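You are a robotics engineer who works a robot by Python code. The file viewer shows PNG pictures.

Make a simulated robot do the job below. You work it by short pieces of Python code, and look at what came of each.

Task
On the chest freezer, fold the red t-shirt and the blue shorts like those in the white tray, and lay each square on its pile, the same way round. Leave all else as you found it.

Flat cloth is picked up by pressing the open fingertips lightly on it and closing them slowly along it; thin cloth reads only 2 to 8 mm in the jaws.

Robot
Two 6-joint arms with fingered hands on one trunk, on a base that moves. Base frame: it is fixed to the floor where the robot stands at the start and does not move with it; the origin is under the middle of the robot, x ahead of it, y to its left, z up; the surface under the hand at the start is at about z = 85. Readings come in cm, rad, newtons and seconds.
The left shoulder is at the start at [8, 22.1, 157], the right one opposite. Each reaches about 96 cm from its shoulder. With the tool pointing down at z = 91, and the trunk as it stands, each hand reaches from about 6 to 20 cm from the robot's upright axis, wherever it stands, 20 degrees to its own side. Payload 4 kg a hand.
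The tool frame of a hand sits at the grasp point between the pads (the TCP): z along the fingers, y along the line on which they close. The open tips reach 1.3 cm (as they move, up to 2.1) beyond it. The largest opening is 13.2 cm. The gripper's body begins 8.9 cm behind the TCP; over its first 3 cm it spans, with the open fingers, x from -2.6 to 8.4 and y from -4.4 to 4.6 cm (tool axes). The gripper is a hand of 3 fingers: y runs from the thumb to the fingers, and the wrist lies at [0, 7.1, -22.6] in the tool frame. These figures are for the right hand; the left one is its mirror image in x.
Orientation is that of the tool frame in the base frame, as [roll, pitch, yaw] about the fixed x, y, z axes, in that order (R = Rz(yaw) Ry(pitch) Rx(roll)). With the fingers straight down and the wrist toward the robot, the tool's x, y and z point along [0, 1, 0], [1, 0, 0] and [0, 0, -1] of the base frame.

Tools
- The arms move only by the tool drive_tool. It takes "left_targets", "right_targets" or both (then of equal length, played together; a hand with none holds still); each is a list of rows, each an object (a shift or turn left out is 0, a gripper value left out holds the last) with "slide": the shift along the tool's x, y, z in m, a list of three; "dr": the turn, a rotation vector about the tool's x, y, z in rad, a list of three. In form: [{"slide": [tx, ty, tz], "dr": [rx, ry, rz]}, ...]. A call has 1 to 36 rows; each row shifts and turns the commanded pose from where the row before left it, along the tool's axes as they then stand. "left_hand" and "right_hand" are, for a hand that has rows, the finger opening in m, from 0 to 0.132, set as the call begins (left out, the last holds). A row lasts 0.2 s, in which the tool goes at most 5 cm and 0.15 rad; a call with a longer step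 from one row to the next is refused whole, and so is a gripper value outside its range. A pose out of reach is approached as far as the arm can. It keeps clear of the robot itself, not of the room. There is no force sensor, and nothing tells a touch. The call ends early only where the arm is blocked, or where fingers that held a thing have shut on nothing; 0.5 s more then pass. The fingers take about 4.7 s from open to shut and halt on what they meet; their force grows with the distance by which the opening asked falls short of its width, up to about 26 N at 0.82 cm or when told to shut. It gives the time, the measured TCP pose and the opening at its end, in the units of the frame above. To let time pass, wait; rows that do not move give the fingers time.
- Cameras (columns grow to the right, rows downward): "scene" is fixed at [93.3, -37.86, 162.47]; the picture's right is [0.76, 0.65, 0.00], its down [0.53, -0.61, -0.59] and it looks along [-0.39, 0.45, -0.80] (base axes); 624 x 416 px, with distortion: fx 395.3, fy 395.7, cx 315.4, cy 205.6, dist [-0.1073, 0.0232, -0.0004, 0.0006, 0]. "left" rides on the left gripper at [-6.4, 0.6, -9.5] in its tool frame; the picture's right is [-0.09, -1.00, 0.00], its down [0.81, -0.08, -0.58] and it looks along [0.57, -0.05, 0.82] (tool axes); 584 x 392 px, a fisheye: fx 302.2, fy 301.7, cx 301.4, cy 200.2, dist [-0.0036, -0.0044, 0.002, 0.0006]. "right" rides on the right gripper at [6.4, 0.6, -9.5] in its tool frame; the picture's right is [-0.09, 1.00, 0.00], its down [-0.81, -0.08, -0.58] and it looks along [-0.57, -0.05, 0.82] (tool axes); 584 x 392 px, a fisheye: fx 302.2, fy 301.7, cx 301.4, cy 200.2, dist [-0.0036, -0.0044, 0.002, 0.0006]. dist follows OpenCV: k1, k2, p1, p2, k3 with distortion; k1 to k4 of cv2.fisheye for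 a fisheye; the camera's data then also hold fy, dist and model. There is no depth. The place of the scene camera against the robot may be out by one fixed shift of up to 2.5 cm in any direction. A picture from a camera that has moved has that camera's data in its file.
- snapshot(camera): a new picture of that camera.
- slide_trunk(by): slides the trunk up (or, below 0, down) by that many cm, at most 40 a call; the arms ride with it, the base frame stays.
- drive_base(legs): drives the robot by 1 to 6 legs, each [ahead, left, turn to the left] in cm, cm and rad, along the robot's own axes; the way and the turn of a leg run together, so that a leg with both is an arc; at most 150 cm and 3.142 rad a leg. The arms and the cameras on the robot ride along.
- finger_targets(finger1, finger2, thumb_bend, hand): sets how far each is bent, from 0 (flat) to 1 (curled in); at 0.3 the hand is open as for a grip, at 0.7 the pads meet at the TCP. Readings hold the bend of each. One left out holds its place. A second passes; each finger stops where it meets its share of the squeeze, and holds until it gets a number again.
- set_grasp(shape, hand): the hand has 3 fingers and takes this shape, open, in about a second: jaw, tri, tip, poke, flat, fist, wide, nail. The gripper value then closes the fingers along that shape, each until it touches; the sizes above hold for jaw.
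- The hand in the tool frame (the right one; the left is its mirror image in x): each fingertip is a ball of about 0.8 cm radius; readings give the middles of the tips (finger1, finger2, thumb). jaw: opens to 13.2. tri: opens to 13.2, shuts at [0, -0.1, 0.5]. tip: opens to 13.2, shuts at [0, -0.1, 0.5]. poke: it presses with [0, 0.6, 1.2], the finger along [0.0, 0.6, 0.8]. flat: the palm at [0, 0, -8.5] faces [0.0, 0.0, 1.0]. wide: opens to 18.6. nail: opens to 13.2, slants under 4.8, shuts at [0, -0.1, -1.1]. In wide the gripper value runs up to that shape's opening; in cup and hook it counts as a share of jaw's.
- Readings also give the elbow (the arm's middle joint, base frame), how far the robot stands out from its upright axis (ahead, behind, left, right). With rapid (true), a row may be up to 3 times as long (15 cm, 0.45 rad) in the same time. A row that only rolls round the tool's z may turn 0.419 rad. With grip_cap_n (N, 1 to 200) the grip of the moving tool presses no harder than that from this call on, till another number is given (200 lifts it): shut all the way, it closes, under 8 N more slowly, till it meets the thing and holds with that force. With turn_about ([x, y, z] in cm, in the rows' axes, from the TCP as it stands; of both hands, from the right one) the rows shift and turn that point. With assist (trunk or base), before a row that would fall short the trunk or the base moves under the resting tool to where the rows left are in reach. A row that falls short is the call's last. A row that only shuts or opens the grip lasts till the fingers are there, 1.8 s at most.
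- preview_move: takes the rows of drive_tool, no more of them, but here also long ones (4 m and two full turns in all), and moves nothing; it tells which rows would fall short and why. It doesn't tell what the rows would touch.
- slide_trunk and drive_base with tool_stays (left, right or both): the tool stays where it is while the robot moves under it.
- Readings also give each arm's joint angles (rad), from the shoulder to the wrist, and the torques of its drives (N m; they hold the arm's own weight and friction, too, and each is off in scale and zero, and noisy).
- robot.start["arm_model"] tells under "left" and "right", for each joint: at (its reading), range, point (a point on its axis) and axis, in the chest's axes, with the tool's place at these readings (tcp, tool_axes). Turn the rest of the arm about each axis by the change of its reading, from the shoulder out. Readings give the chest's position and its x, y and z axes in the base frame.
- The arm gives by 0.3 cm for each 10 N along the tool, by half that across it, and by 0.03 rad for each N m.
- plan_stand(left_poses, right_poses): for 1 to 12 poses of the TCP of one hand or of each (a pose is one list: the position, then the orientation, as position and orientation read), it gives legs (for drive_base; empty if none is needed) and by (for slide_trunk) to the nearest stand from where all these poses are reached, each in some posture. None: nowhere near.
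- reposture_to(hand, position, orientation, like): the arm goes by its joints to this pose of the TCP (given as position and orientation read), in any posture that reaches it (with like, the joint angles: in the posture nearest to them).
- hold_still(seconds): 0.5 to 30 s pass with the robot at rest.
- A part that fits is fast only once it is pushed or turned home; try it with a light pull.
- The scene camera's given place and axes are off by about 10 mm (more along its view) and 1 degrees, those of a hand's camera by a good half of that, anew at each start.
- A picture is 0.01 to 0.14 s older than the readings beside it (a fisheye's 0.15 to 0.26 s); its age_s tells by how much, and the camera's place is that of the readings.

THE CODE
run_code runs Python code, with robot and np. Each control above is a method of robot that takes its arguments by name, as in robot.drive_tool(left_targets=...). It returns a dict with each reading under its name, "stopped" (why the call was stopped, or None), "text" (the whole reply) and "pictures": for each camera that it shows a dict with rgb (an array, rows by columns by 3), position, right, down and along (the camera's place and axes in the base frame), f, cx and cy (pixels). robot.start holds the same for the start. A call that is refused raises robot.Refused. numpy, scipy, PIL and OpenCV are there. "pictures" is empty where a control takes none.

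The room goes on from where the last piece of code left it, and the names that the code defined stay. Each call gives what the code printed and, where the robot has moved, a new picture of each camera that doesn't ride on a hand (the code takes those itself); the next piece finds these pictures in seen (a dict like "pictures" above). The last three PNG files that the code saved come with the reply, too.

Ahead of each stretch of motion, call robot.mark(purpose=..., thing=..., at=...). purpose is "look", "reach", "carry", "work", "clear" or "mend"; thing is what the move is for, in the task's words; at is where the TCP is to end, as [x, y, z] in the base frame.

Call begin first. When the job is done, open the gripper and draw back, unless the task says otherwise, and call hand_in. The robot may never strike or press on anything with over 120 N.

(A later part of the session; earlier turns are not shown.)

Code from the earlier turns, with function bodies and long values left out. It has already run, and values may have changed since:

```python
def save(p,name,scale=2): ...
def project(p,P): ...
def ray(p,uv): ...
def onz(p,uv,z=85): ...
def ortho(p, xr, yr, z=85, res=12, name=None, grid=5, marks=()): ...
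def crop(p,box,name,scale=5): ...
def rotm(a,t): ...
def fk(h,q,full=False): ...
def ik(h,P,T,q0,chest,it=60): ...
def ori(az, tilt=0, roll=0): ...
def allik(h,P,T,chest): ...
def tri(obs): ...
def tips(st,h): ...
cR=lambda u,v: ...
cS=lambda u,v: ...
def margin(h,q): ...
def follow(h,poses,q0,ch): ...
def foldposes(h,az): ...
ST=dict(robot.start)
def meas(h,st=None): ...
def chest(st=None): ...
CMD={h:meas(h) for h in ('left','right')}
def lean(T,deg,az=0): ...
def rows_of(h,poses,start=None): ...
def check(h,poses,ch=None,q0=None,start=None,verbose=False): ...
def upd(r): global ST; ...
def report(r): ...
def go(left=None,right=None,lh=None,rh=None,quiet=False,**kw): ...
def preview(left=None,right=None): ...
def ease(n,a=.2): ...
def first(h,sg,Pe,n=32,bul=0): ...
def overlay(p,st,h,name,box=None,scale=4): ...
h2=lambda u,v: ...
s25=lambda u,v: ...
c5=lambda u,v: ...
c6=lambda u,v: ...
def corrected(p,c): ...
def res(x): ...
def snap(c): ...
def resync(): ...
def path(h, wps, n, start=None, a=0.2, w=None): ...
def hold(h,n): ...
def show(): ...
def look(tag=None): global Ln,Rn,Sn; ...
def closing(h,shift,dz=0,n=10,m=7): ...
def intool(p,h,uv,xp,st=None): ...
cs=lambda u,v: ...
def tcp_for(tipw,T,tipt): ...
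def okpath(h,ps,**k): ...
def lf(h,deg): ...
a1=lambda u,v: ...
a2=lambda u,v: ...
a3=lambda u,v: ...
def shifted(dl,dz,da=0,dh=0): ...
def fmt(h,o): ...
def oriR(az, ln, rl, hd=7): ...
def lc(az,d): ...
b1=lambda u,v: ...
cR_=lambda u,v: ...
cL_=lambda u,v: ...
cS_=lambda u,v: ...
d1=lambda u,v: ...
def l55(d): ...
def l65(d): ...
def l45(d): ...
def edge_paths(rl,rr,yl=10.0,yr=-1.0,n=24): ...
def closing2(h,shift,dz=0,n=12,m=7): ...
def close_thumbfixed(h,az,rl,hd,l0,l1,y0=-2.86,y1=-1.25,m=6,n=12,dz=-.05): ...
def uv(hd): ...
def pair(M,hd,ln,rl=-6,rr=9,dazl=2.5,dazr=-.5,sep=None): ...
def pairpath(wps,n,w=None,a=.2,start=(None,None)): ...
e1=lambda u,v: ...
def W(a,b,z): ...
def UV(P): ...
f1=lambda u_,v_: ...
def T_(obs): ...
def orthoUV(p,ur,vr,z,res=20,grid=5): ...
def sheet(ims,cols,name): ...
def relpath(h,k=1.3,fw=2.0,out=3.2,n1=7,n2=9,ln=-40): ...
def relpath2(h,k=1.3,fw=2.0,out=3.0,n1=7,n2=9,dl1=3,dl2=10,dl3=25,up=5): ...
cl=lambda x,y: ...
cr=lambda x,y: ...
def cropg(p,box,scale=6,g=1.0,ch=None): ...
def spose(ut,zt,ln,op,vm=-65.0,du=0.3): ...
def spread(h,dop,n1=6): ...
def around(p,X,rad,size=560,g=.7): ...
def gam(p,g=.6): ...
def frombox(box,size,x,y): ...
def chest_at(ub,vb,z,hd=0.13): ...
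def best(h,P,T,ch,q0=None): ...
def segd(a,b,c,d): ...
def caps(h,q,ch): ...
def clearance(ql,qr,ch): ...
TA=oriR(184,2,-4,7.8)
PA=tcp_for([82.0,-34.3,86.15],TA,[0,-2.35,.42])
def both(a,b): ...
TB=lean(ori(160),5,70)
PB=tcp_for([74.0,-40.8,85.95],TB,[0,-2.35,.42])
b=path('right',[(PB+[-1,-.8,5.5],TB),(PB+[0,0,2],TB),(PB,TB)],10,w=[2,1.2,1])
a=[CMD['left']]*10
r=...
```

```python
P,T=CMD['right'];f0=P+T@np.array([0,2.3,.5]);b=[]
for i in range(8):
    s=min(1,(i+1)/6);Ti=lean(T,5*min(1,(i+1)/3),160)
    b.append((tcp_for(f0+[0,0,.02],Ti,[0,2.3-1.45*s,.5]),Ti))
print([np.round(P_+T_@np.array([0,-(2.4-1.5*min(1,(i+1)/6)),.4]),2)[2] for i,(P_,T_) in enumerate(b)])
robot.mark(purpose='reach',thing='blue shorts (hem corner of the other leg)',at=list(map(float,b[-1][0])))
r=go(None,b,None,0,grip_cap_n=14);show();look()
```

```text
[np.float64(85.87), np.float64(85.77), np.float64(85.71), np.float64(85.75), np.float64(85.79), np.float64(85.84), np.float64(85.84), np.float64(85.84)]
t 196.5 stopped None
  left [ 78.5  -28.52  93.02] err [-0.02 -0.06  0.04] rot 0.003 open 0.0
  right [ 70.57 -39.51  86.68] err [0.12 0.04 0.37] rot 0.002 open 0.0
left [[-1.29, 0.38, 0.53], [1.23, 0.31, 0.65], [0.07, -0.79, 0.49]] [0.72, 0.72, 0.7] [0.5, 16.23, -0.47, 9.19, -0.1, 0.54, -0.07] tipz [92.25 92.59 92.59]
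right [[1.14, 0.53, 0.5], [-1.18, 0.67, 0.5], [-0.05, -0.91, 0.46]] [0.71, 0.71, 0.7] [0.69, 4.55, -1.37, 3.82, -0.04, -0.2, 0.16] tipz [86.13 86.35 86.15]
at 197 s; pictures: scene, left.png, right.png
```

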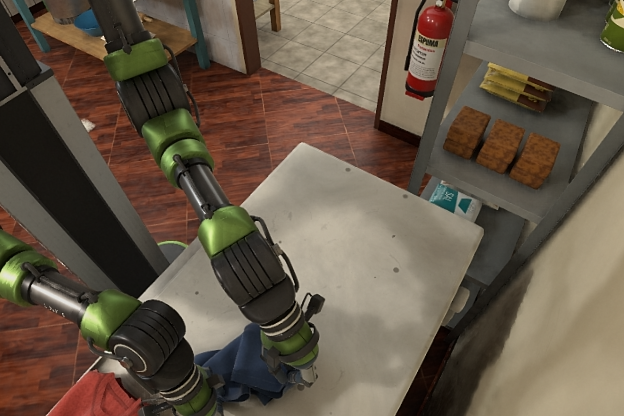

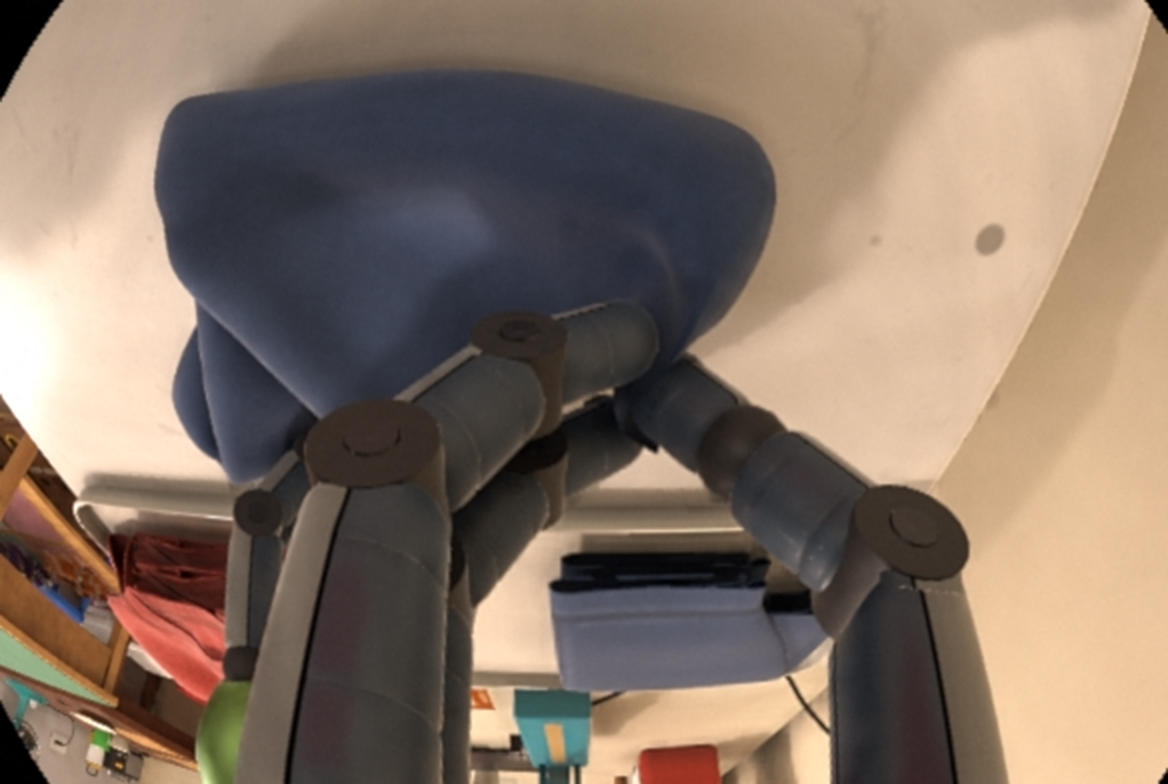

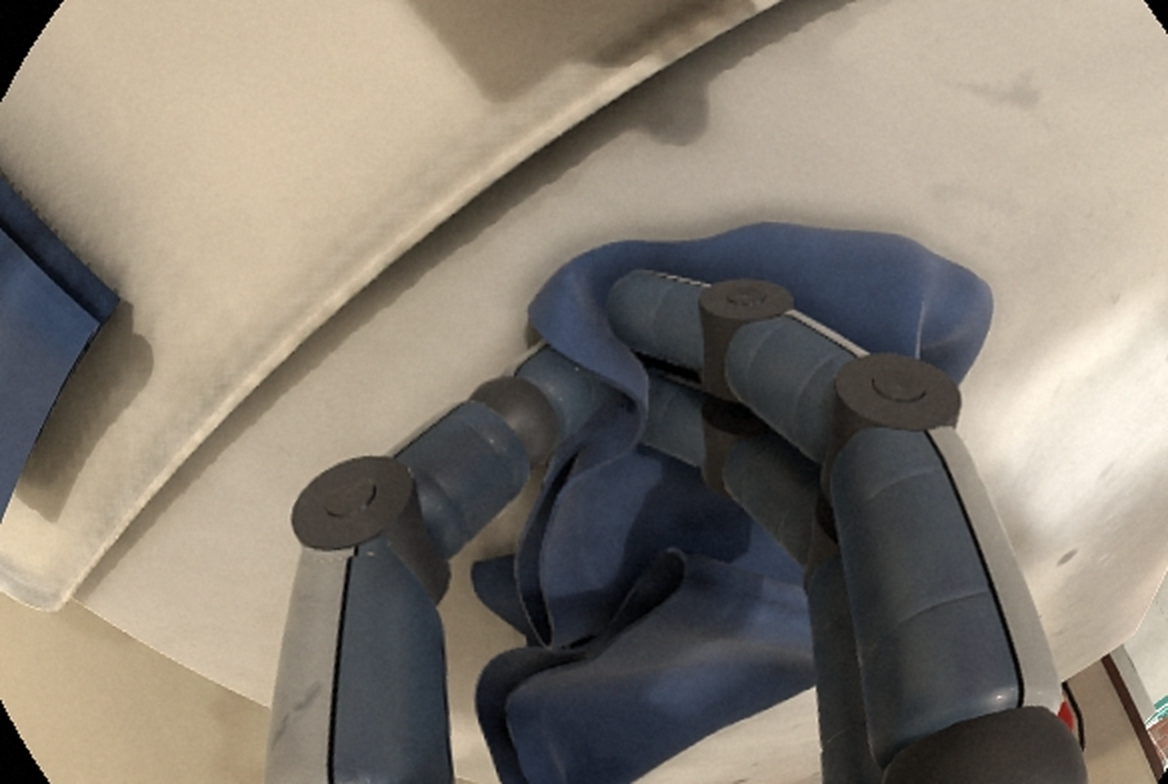

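```python
wps=[((W(75,-36,97),oriR(188,5,-8,7.8)),(W(61.5,-47,93),lean(ori(158),8,80))),
((W(75,-27,106),oriR(197,12,-5,7.8)),(W(54,-39,105),oriR(152,8,16,7.8))),
((W(74,-12.5,114),oriR(210,20,0,7.8)),(W(48.7,-27.5,114),oriR(145,15,25,7.8)))]
a,b=pairpath(wps,22,w=[8,14,16])
print([round(float(np.linalg.norm(x[0]-y[0])),1) for x,y in zip(a,b)])
if both(a,b):
    robot.mark(purpose='work',thing='blue shorts (spread them out)',at=list(map(float,b[-1][0])))
    r=go(a,b);show();look()
```

```text
[15.3, 15.5, 15.8, 16.4, 17.1, 18.0, 18.9, 19.8, 20.9, 21.9, 22.9, 23.9, 24.7, 25.6, 26.4, 27.1, 27.8, 28.4, 28.9, 29.2, 29.4, 29.4]
left n 22 maxerr 0.000 margin 0.30 j7 row21 step 2.3cm 0.035rad dq 0.06 qend [-0.04  0.23  0.    1.96 -0.31 -1.2  -2.7 ]
right n 22 maxerr 0.000 margin 0.03 j4 row18 step 2.7cm 0.034rad dq 0.08 qend [-0.91  0.02  0.    2.28 -0.67 -1.85 -1.6 ]
clearance (np.float64(5.1), 'fore', 'knuckles')
t 202.3 stopped None
  left [ 74.92  -2.42 114.02] err [-0.09 -0.08  0.02] rot 0.002 open 0.0
  right [ 52.04 -20.75 114.06] err [ 0.06 -0.11  0.06] rot 0.007 open 0.0
left [[-1.29, 0.38, 0.53], [1.23, 0.31, 0.65], [0.07, -0.79, 0.49]] [0.72, 0.72, 0.7] [0.04, 11.66, -0.48, 9.35, -0.41, 0.74, 0.01] tipz [113.24 113.47 113.82]
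right [[1.14, 0.53, 0.5], [-1.18, 0.53, 0.5], [0.02, -0.77, 0.35]] [0.71, 0.71, 0.7] [1.28, 5.97, -1.05, 6.42, -0.23, 0.34, 0.19] tipz [113.15 114.24 113.65]
at 204 s; pictures: scene, left.png, right.png
```

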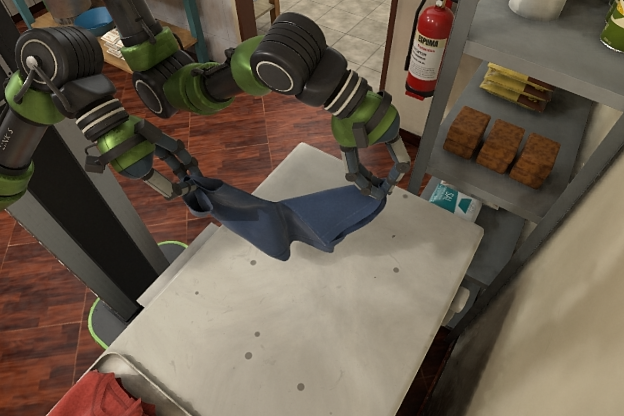

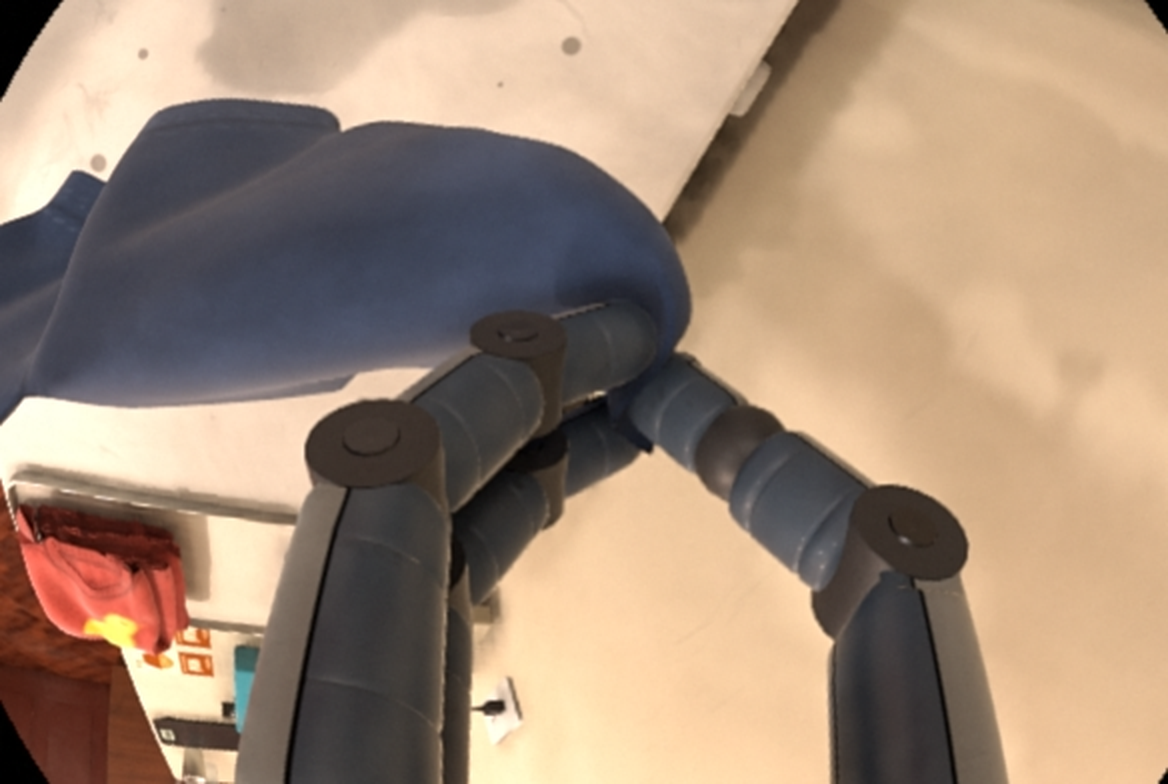

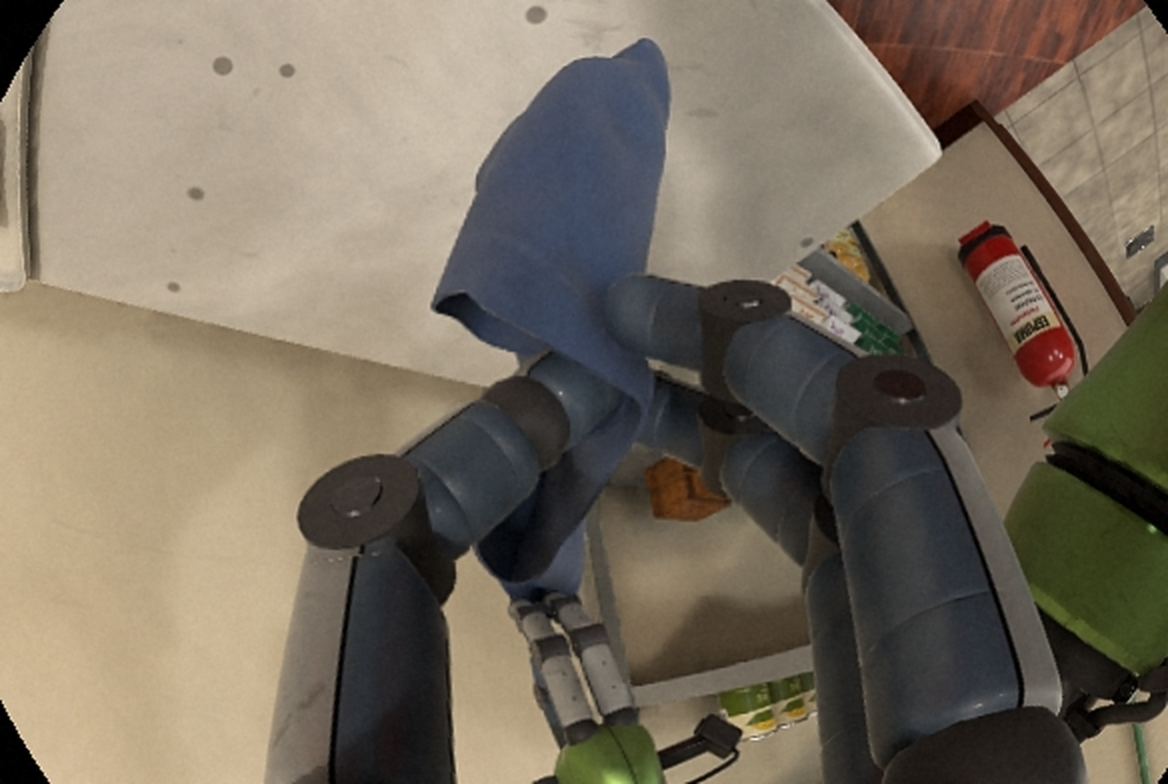

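```python
cropg(Sn,(170,160,410,280),5,.6).save('a.png')
cropg(Ln,(0,30,360,220),3,.6).save('b.png')
cropg(Rn,(200,10,350,310),4,.6).save('c.png')
```

```text
at 204 s; pictures: a.png, b.png, c.png
```

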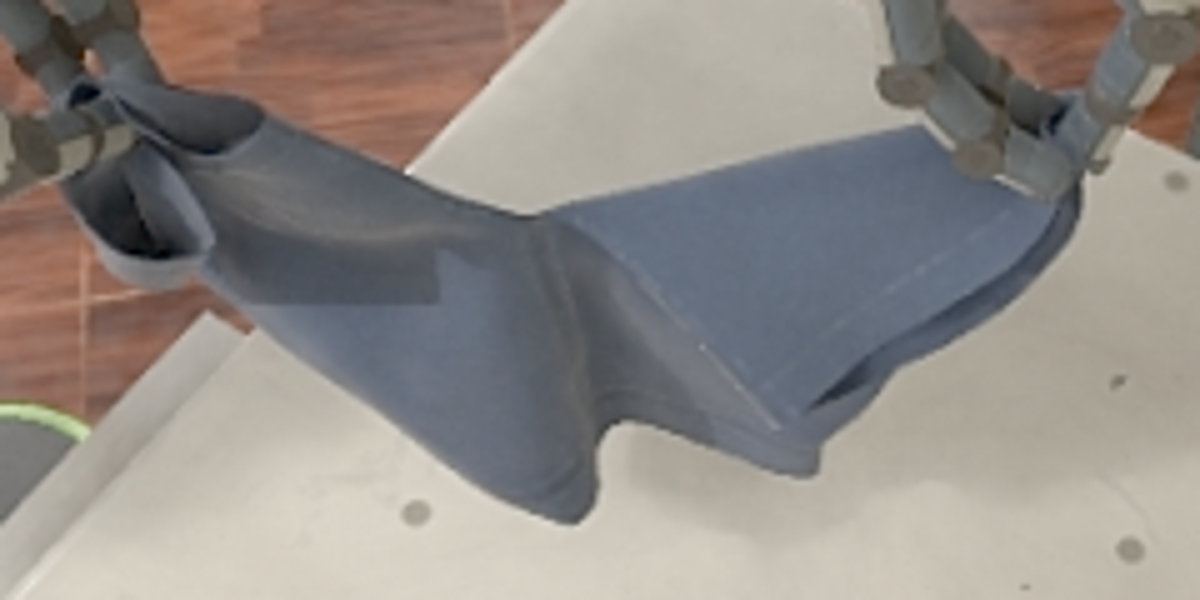

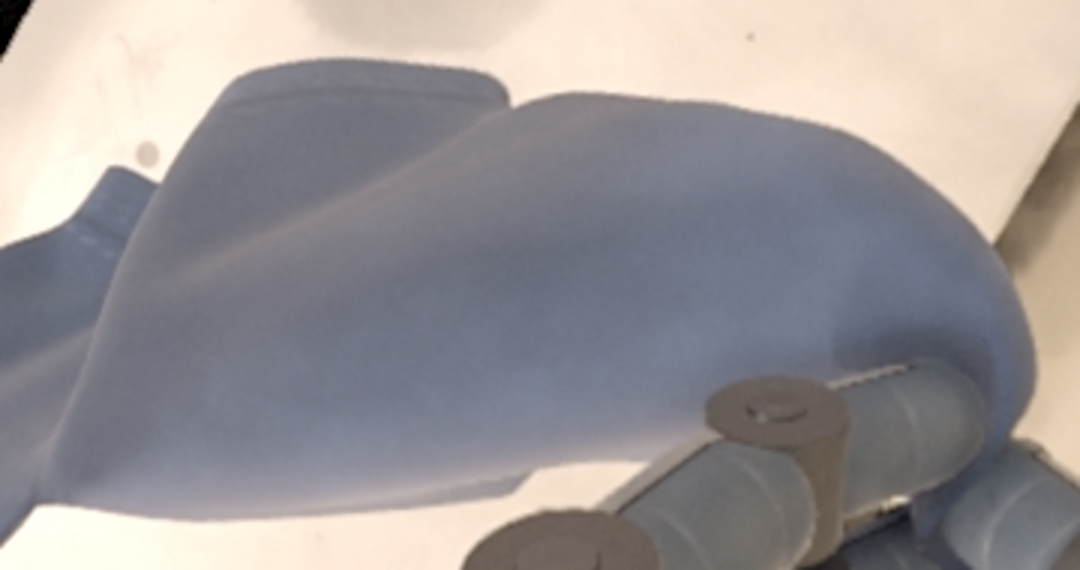

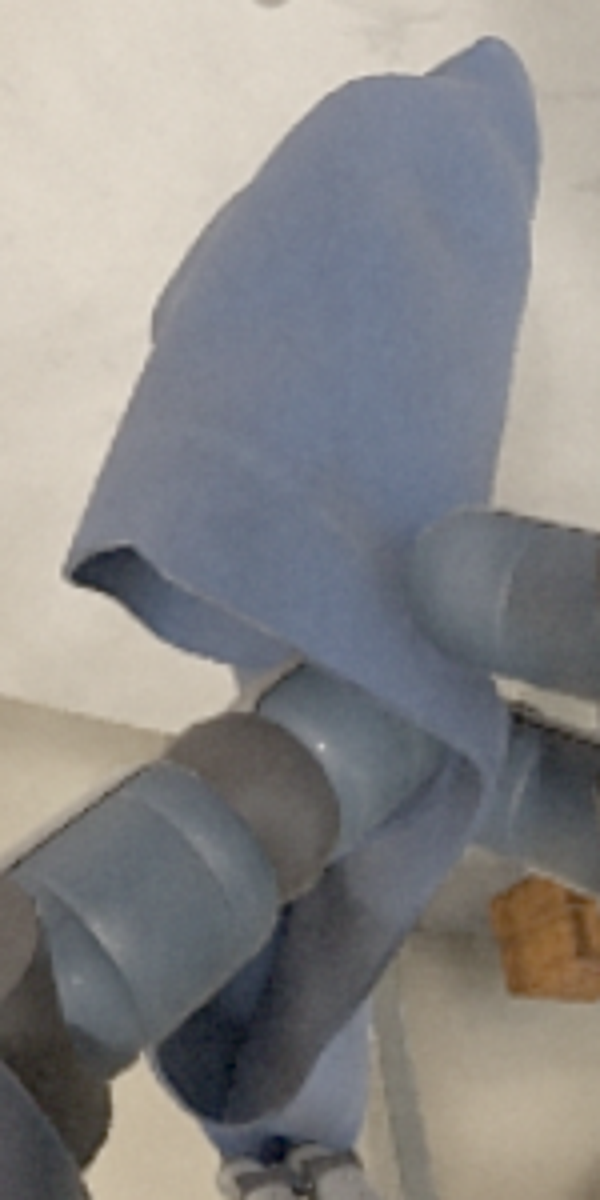

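```python
def cc(x0,y0,s): return lambda x,y:np.array([x0+(x+.5)/s-.5,y0+(y+.5)/s-.5])
s_,l_,r_=cc(170,160,5),cc(0,30,3),cc(200,10,4)
for n,obs in [('crotch',[(Sn,s_(540,216)),(Ln,l_(38,503))]),('A inner',[(Sn,s_(790,428)),(Ln,l_(515,493))]),('waist B',[(Sn,s_(575,522)),(Ln,l_(118,168)),(Rn,r_(492,38))]),('waist A',[(Sn,s_(817,470)),(Ln,l_(505,90))]),('B outer',[(Sn,s_(160,285)),(Rn,r_(66,575))]),('B outer2',[(Sn,s_(205,255)),(Rn,r_(66,575))]),('B inner',[(Sn,s_(262,120)),(Rn,r_(235,1120))])]:
    X,e=tri(obs);print(n,UV(X),e)
print(UV(CMD['left'][0]),UV(CMD['right'][0]))
```

```text
crotch [ 59.72 -20.45 108.4 ] [0.9, 2.1]
A inner [ 70.13 -20.98 104.92] [0.9, 2.1]
waist B [ 53.81 -20.13  86.89] [24.8, 26.9, 38.6]
waist A [ 67.81 -15.4   91.69] [0.5, 0.9]
B outer [ 52.51 -30.04 110.39] [1.0, 2.9]
B outer2 [ 53.03 -29.09 110.17] [3.7, 10.6]
B inner [ 55.18 -26.5  116.48] [0.4, 1.1]
[ 74.  -12.5 114. ] [ 48.7 -27.5 114. ]
at 204 s; pictures: none, as the robot has not moved
```

```python
def lay(mu,mv,psi,z,sep,Tl,Tr,dz=0):
    e=np.array([np.cos(np.radians(psi)),np.sin(np.radians(psi))])*sep/2
    return (W(mu+e[0],mv+e[1],z),Tl),(W(mu-e[0],mv-e[1],z+dz),Tr)
wps=[lay(62.5,-19.8,25,110.3,25.8,oriR(207,18,0,7.8),oriR(138,12,27,7.8)),
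lay(64,-27,17,104.3,25.4,oriR(202,14,-2,7.8),oriR(130,8,25,7.8)),
lay(64.7,-36,9,96.5,25.3,oriR(195,12,-3,7.8),oriR(120,4,20,7.8)),
lay(64.8,-43.5,3,89.8,25.3,oriR(190,10,-4,7.8),oriR(112,0,15,7.8)),
lay(64.8,-46,2,87.2,25.3,oriR(188,9,-4,7.8),oriR(110,0,12,7.8))]
a,b=pairpath(wps,26,w=[5,9,12,10,4.5],a=.15)
if both(a,b):
    robot.mark(purpose='work',thing='blue shorts (lay them flat)',at=list(map(float,b[-1][0])))
    r=go(a,b);show();look()
```

```text
left n 26 maxerr 0.014 margin -0.12 j4 row25 step 2.5cm 0.022rad dq 0.19 qend [-0.56  0.84  0.    0.17 -1.06 -0.43 -1.68]
right n 26 maxerr 0.000 margin 0.04 j4 row0 step 1.9cm 0.047rad dq 0.05 qend [-0.38 -0.07  0.    1.65 -0.49 -1.62 -1.41]
clearance (np.float64(-1.1), 'fore', 'fore')
at 204 s; pictures: none, as the robot has not moved
```

```python
wps=[lay(62.0,-18.8,26,110.3,25.8,oriR(207,18,0,7.8),oriR(138,12,27,7.8)),
lay(62.7,-26,19,104.3,25.4,oriR(202,14,-2,7.8),oriR(130,8,28,7.8)),
lay(63,-35,12,96.5,25.3,oriR(195,12,-4,7.8),oriR(124,2,28,7.8)),
lay(63,-42.3,6,89.8,25.3,oriR(190,12,-7,7.8),oriR(118,-2,27,7.8)),
lay(63,-44.5,5,87.2,25.3,oriR(188,12,-8,7.8),oriR(116,-3,26,7.8))]
a,b=pairpath(wps,26,w=[5,9,12,10,4.5],a=.15)
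if both(a,b):
    robot.mark(purpose='work',thing='blue shorts (lay them flat)',at=list(map(float,b[-1][0])))
    r=go(a,b);show();look()
```

```text
left n 26 maxerr 0.000 margin 0.28 j7 row4 step 2.5cm 0.022rad dq 0.08 qend [-0.53  0.52  0.    0.75 -0.73 -0.52 -2.03]
right n 26 maxerr 0.000 margin 0.04 j4 row0 step 1.9cm 0.047rad dq 0.05 qend [-0.25 -0.14  0.    1.71 -0.25 -1.46 -1.61]
clearance (np.float64(3.1), 'fore', 'knuckles')
t 210.1 stopped None
  left [ 80.89 -32.85  87.3 ] err [ 0.1  -0.11  0.1 ] rot 0.009 open 0.0
  right [ 56.05 -38.45  87.26] err [-0.07 -0.11  0.06] rot 0.003 open 0.0
left [[-1.29, 0.38, 0.53], [1.23, 0.31, 0.65], [0.07, -0.79, 0.49]] [0.72, 0.72, 0.7] [0.74, 16.22, -1.0, 7.72, -0.21, 0.37, -0.15] tipz [86.52 86.78 87.  ]
right [[1.14, 0.53, 0.5], [-1.18, 0.53, 0.5], [-0.02, -0.64, 0.38]] [0.71, 0.71, 0.7] [0.27, 4.31, -1.86, 7.0, -0.03, 0.1, 0.19] tipz [86.94 87.15 86.64]
at 210 s; pictures: scene, left.png, right.png
```

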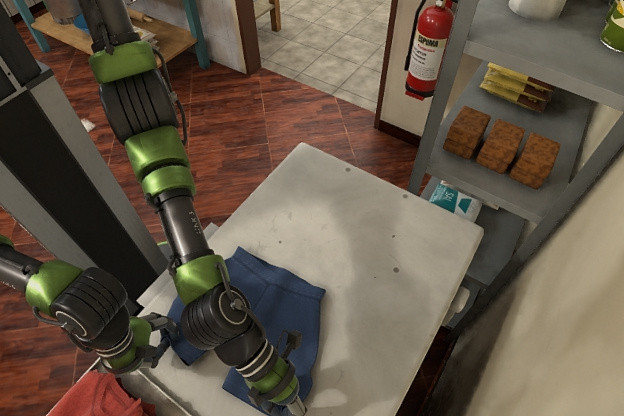

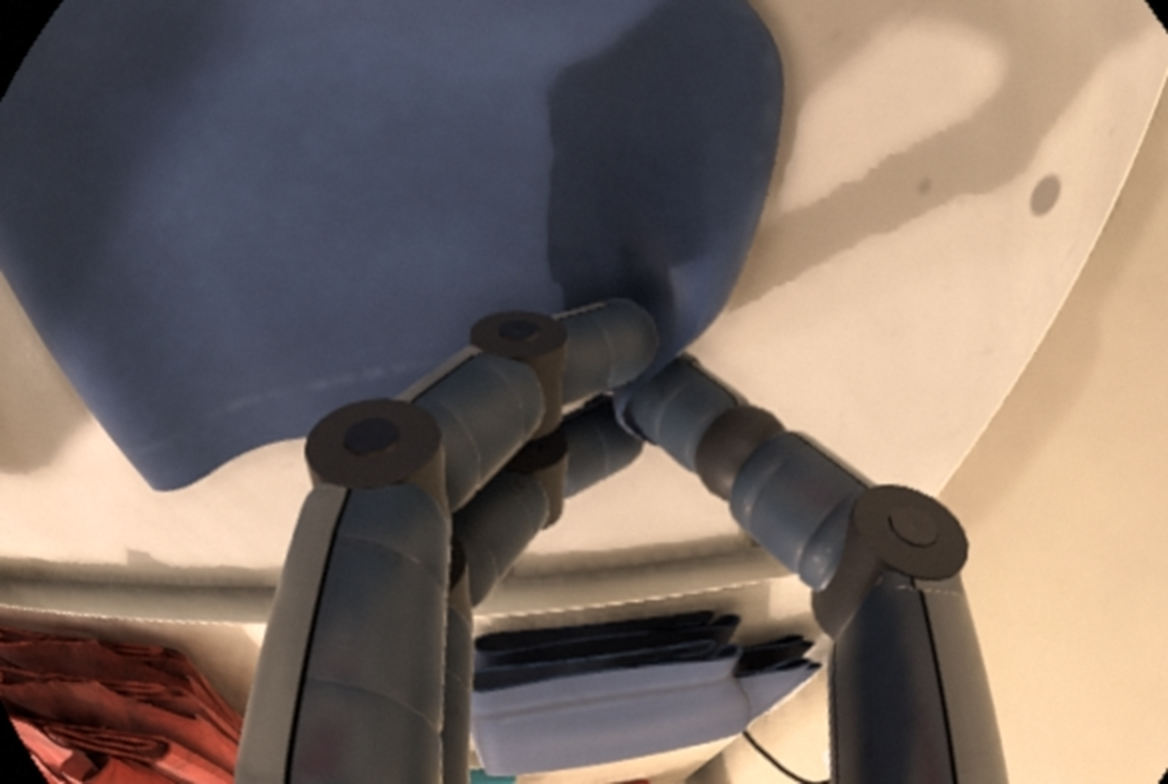

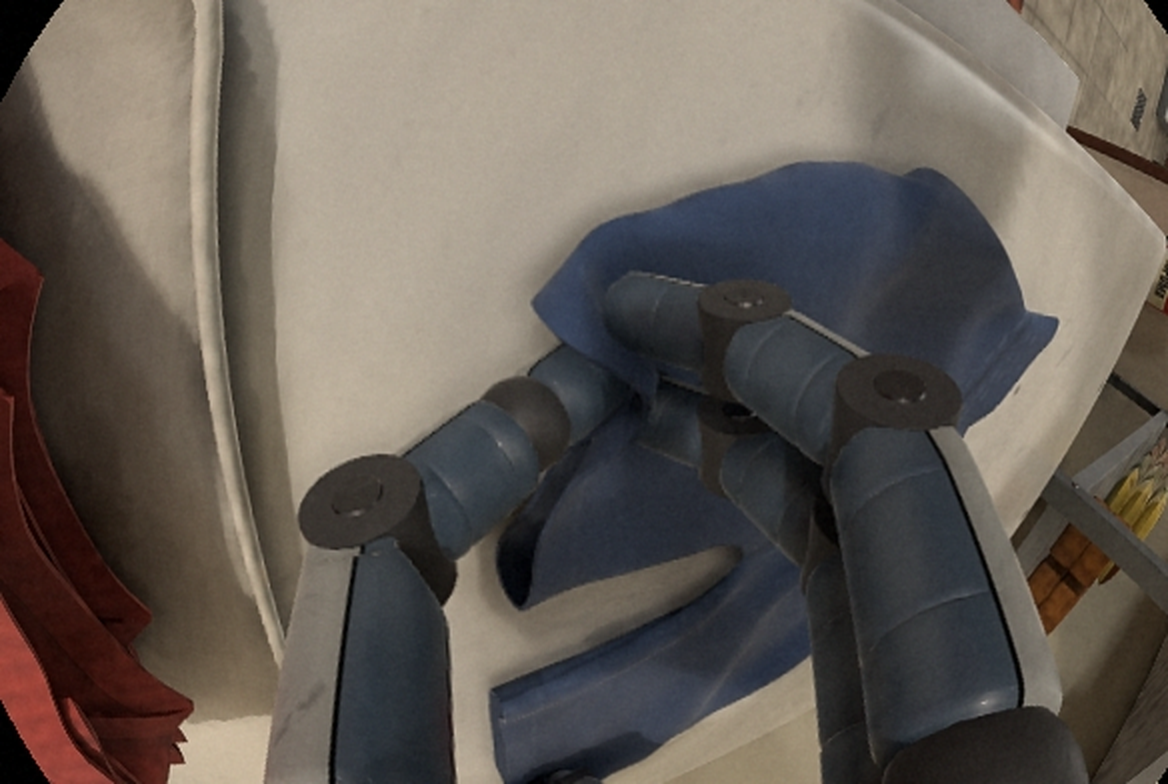

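```python
sheet([orthoUV(gam(p),(38,86),(-54,-10),85.6,13) for p in (Sn,Rn)],2,'a.png')
```

```text
at 210 s; pictures: a.png
```

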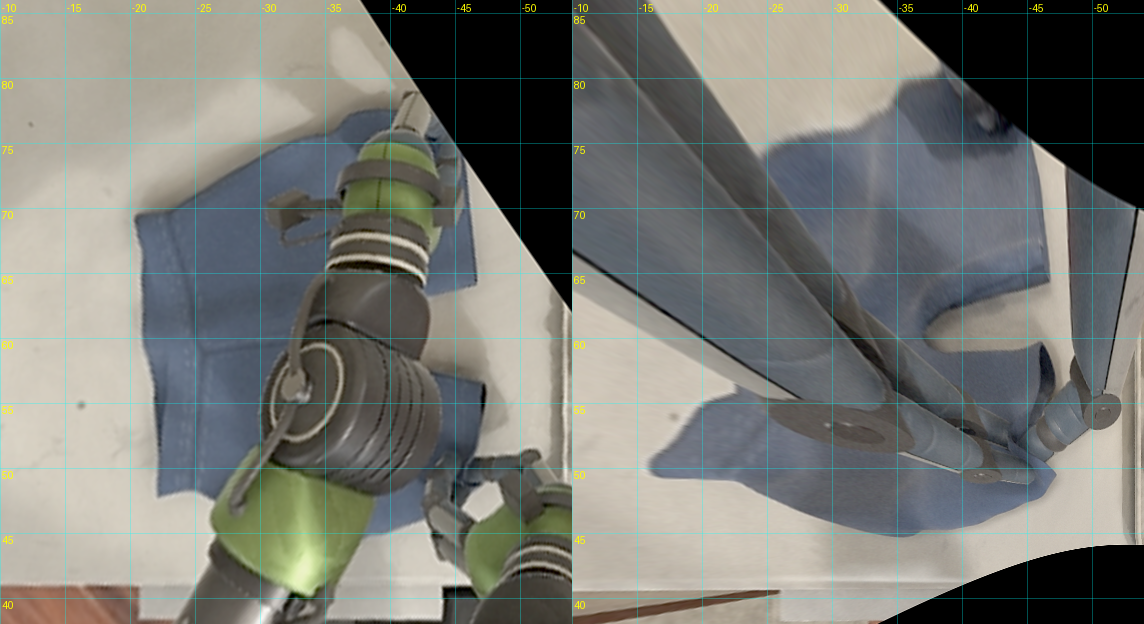

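```python
Pl,Tl=CMD['left'];Pr,Tr=CMD['right']
a=[(Pl-Tl[:,1]*.8*min(1,(i+1)/3),Tl) for i in range(4)]
b=[(Pr+np.array([0,0,.1*(i+1)]),lean(Tr,-2.5*(i+1),97.8)) for i in range(4)]
wl=[(a[-1][0]+[0,0,4],Tl),(W(62,-22,101),oriR(190,0,-6,7.8))]
wr=[(b[-1][0]+[0,0,4],b[-1][1]),(W(54,-41,100),oriR(165,0,9,7.8))]
a+=path('left',wl,14,start=a[-1],w=[1,3]);b+=path('right',wr,14,start=b[-1],w=[1,3])
if both(a,b):
    robot.mark(purpose='clear',thing='blue shorts',at=list(map(float,b[-1][0])))
    r=go(a,b,3.6,3.6,grip_cap_n=200);look()
    sheet([orthoUV(gam(p),(38,86),(-54,-14),85.6,13) for p in (Sn,Ln,Rn)],3,'a.png')
```

```text
left n 18 maxerr 0.000 margin 0.11 j7 row17 step 4.6cm 0.026rad dq 0.14 qend [-0.17  0.01  0.    1.93 -0.06 -1.24 -2.89]
right n 18 maxerr 0.000 margin 0.29 j4 row17 step 1.4cm 0.103rad dq 0.08 qend [-0.49 -0.1   0.    2.02 -0.4  -1.41 -2.25]
clearance (np.float64(1.0), 'fore', 'fore')
at 210 s; pictures: none, as the robot has not moved
```

```python
a=[(Pl-Tl[:,1]*.8*min(1,(i+1)/3),Tl) for i in range(4)]
b=[(Pr+np.array([0,0,.15*(i+1)])+Tr[:,1]*.5*min(1,(i+1)/3),Tr) for i in range(4)]
wl=[(a[-1][0]+[0,0,4],Tl),(W(62,-22,101),oriR(193,0,-6,7.8))]
wr=[(b[-1][0]+[0,0,4],Tr),(W(54,-42,100),oriR(160,0,10,7.8))]
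a+=path('left',wl,16,start=a[-1],w=[1,3]);b+=path('right',wr,16,start=b[-1],w=[1.3,3])
if both(a,b):
    robot.mark(purpose='clear',thing='blue shorts',at=list(map(float,b[-1][0])))
    r=go(a,b,3.6,3.6,grip_cap_n=200);look()
    sheet([orthoUV(gam(p),(38,86),(-54,-14),85.6,13) for p in (Sn,Ln,Rn)],3,'a.png')
```

```text
left n 20 maxerr 0.000 margin 0.17 j7 row19 step 4.2cm 0.024rad dq 0.12 qend [-0.18  0.01  0.    1.93 -0.1  -1.26 -2.83]
right n 20 maxerr 0.000 margin 0.29 j4 row19 step 1.2cm 0.091rad dq 0.06 qend [-0.46 -0.1   0.    2.03 -0.41 -1.45 -2.19]
clearance (np.float64(4.2), 'fore', 'fore')
t 215.1 stopped None
  left [ 64.38 -13.45 100.99] err [-0.03 -0.07 -0.01] rot 0.006 open 3.74
  right [ 59.17 -34.33 100.06] err [-0.03 -0.05  0.06] rot 0.007 open 3.67
at 215 s; pictures: scene, left.png, right.png, a.png
```

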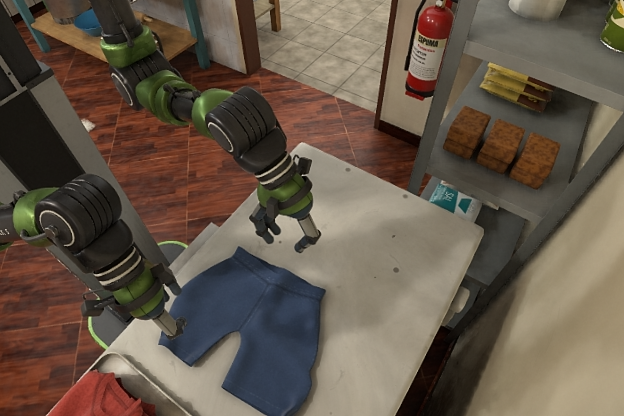

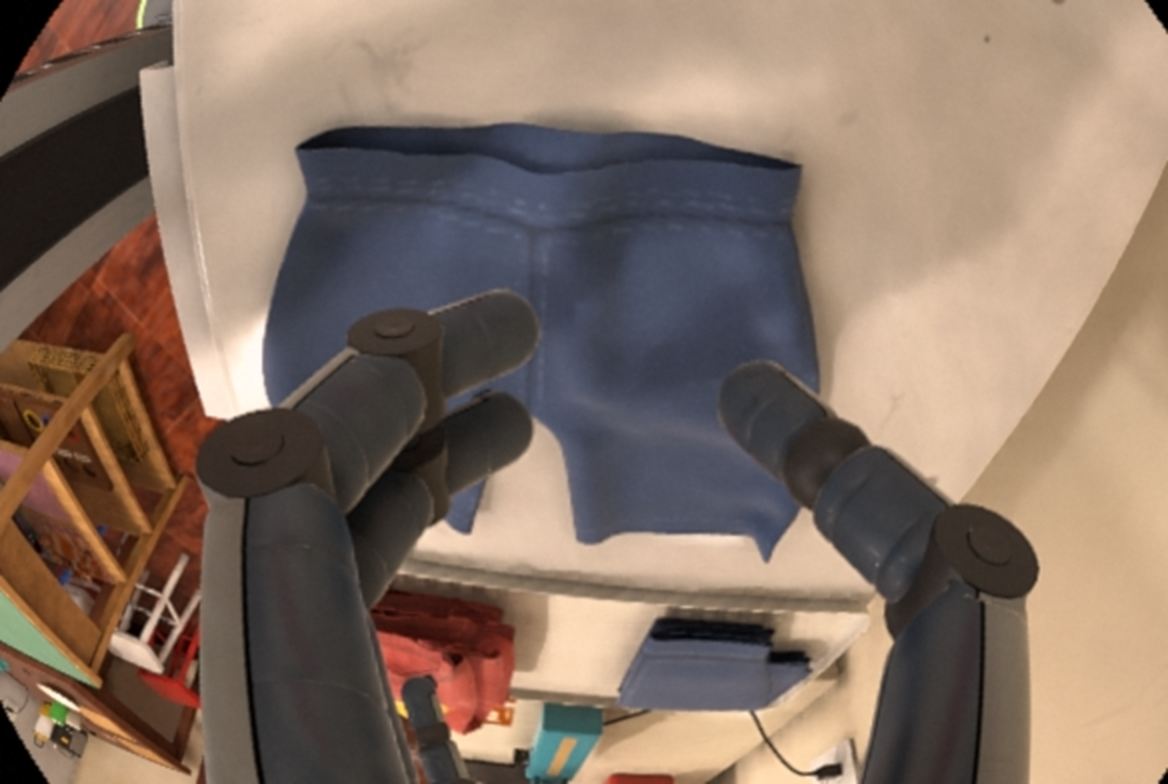

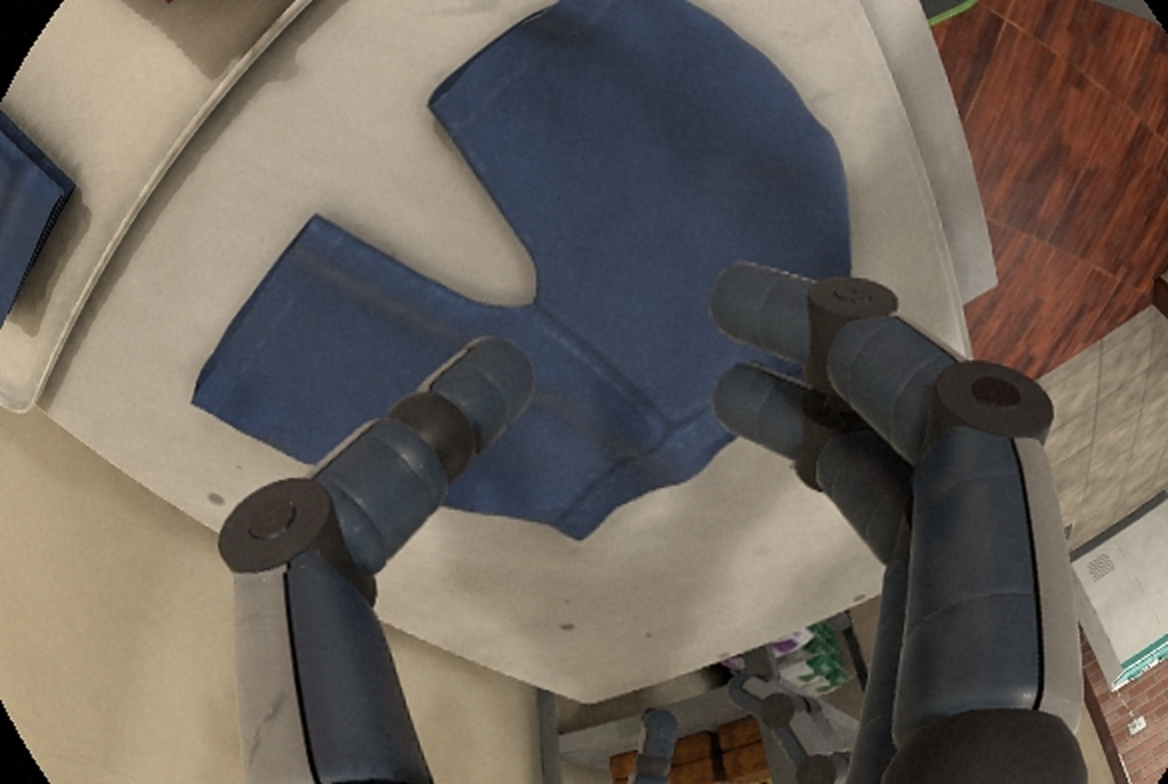

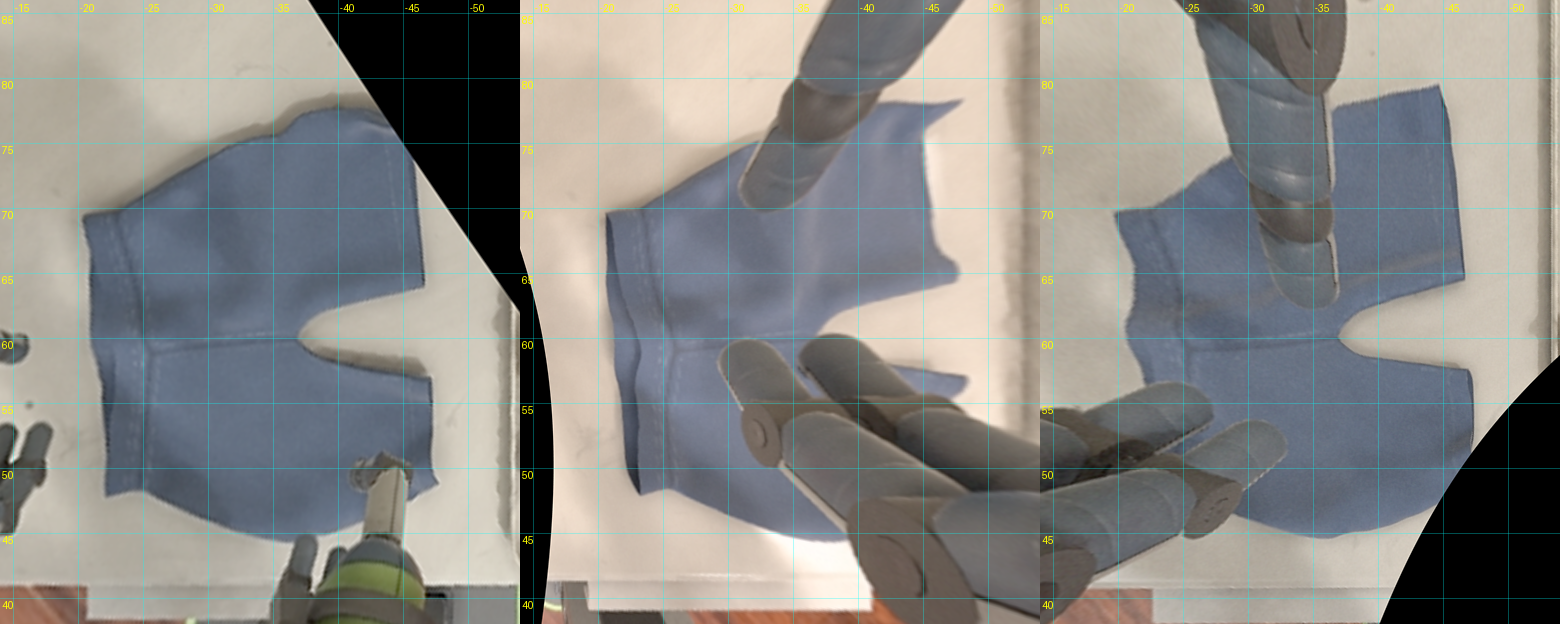

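```python
for n,a_,b_ in [('crotch',(532,416),(536,304)),('band junction',(540,229),(667,425)),('waist far',(802,165),(582,540)),('A inner',(583,543),(316,214)),('A outer',(767,561),(193,402)),('B inner',(469,533),(429,104))]:
    X,e=tri([(Ln,h2(*a_)),(Rn,h2(*b_))]);print(n,UV(X),e)
HD=11.8
def pr(mu,mv,z,ln,hd=HD): return pair(W(mu,mv,z),hd,ln,rl=-5,rr=8,dazl=1,dazr=-3,sep=11.9)
ch=chest()
for n,p_ in [('pinch',pr(59.5,-29.8,86.3,0)),('up',pr(68,-29,102,5)),('hang',pr(77,-28.5,104,12)),('half',pr(70,-29,95,28)),('end',pr(62,-29.5,87.5,42)),('out',pr(58,-29.8,89,40))]:
    ql,el,ml=best('left',*p_[0],ch);qr,er,mr=best('right',*p_[1],ch)
    print('  %-5s L e%.2f m%.2f j%d  R e%.2f m%.2f j%d'%(n,el,ml[0],ml[1]+1,er,mr[0],mr[1]+1),clearance(ql,qr,ch))
sheet([orthoUV(gam(p),(50,70),(-42,-18),86,25) for p in (Ln,Rn)],2,'a.png')
```

```text
crotch [ 60.1  -36.76  85.61] [1.1, 1.3]
band junction [ 59.24 -25.84  85.66] [0.8, 0.6]
waist far [ 69.2  -20.37  86.21] [2.3, 1.4]
A inner [ 64.42 -46.75  86.17] [1.9, 2.9]
A outer [ 76.7  -45.02  87.69] [0.2, 0.3]
B inner [ 57.18 -47.02  86.56] [0.3, 0.5]
  pinch L e0.00 m0.34 j7  R e0.00 m0.48 j7 (np.float64(4.8), 'body', 'body')
  up    L e0.00 m0.20 j7  R e0.00 m0.34 j7 (np.float64(4.8), 'body', 'body')
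  hang  L e0.00 m0.20 j7  R e0.00 m0.35 j7 (np.float64(4.7), 'body', 'body')
  half  L e0.00 m0.65 j7  R e0.00 m0.81 j4 (np.float64(4.2), 'fore', 'fore')
  end   L e0.00 m0.85 j4  R e0.00 m0.98 j4 (np.float64(3.1), 'fore', 'fore')
  out   L e0.00 m0.70 j4  R e0.00 m0.82 j4 (np.float64(3.3), 'fore', 'fore')
at 215 s; pictures: a.png
```

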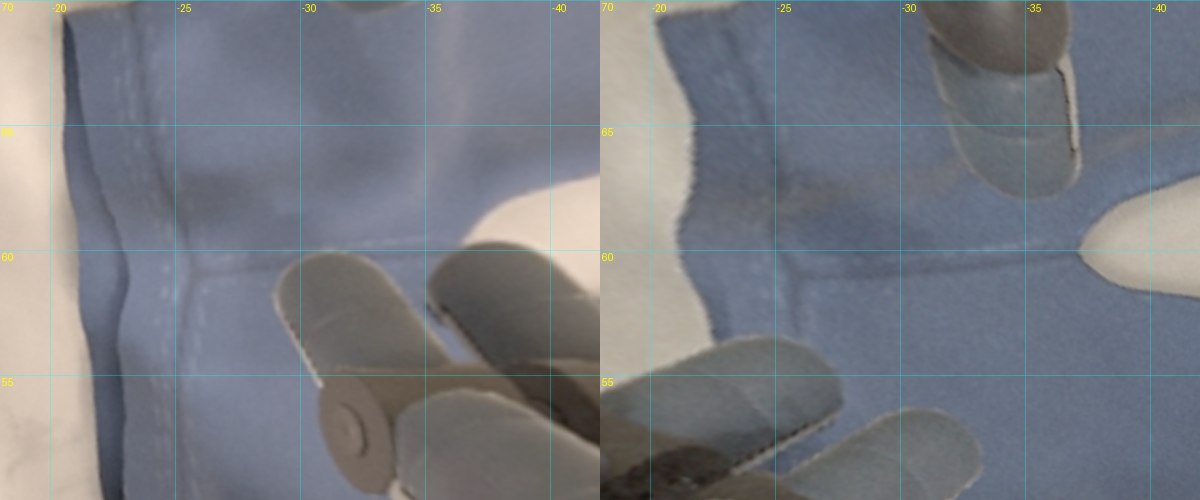

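```python
HD=12.6
def pr(mu,mv,z,ln,hd=None): return pair(W(mu,mv,z),HD if hd is None else hd,ln,rl=-5,rr=7,dazl=1,dazr=-2,sep=11.9)
def tipmid(p,z):  # place the TCPs so that the mid-point of the tips is on the line
    return tuple((tcp_for([P[0],P[1],z],T,[0,0,.46]),T) for P,T in p)
pin=tipmid(pr(59.4,-29.85,0,0),85.88)
up=lambda p,dz:tuple((P+[0,0,dz],T) for P,T in p)
a,b=pairpath([up(pin,6),up(pin,1.8),pin],14,w=[3,1.3,1])
if both(a,b):
    robot.mark(purpose='reach',thing='blue shorts (centre seam)',at=list(map(float,b[-1][0])))
    r=go(a,b);show();look()
    print([UV(t) for t in tips(ST,'left')],[UV(t) for t in tips(ST,'right')])
```

```text
left n 14 maxerr 0.000 margin 0.18 j7 row0 step 1.6cm 0.003rad dq 0.05 qend [-0.27 -0.07  0.    1.59 -0.23 -0.85 -2.64]
right n 14 maxerr 0.000 margin 0.30 j4 row0 step 2.1cm 0.085rad dq 0.08 qend [-0.49  0.06  0.    1.45 -0.25 -0.84 -2.56]
clearance (np.float64(4.7), 'body', 'body')
t 218.5 stopped None
  left [ 61.62 -15.85  86.68] err [ 0.03 -0.18  0.34] rot 0.002 open 3.77
  right [ 64.14 -27.35  86.63] err [-0.07  0.02  0.29] rot 0.007 open 3.72
left [[-1.16, 2.64, 0.46], [1.22, 2.6, 0.45], [0.01, -2.71, 0.36]] [0.59, 0.59, 0.59] [-0.33, 5.67, -0.8, 6.57, 0.06, 0.23, 0.01] tipz [86.13 86.34 86.32]
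right [[1.21, 2.63, 0.44], [-1.18, 2.56, 0.54], [0.03, -2.69, 0.4]] [0.59, 0.59, 0.59] [0.98, 6.3, -1.32, 5.54, -0.24, 0.27, 0.06] tipz [86.06 86.27 86.21]
[array([ 56.16, -23.22,  86.13]), array([ 56.44, -25.57,  86.34]), array([ 61.6 , -23.84,  86.32])] [array([ 57.26, -37.07,  86.06]), array([ 57.22, -34.68,  86.27]), array([ 62.52, -35.66,  86.21])]
at 219 s; pictures: scene, left.png, right.png
```

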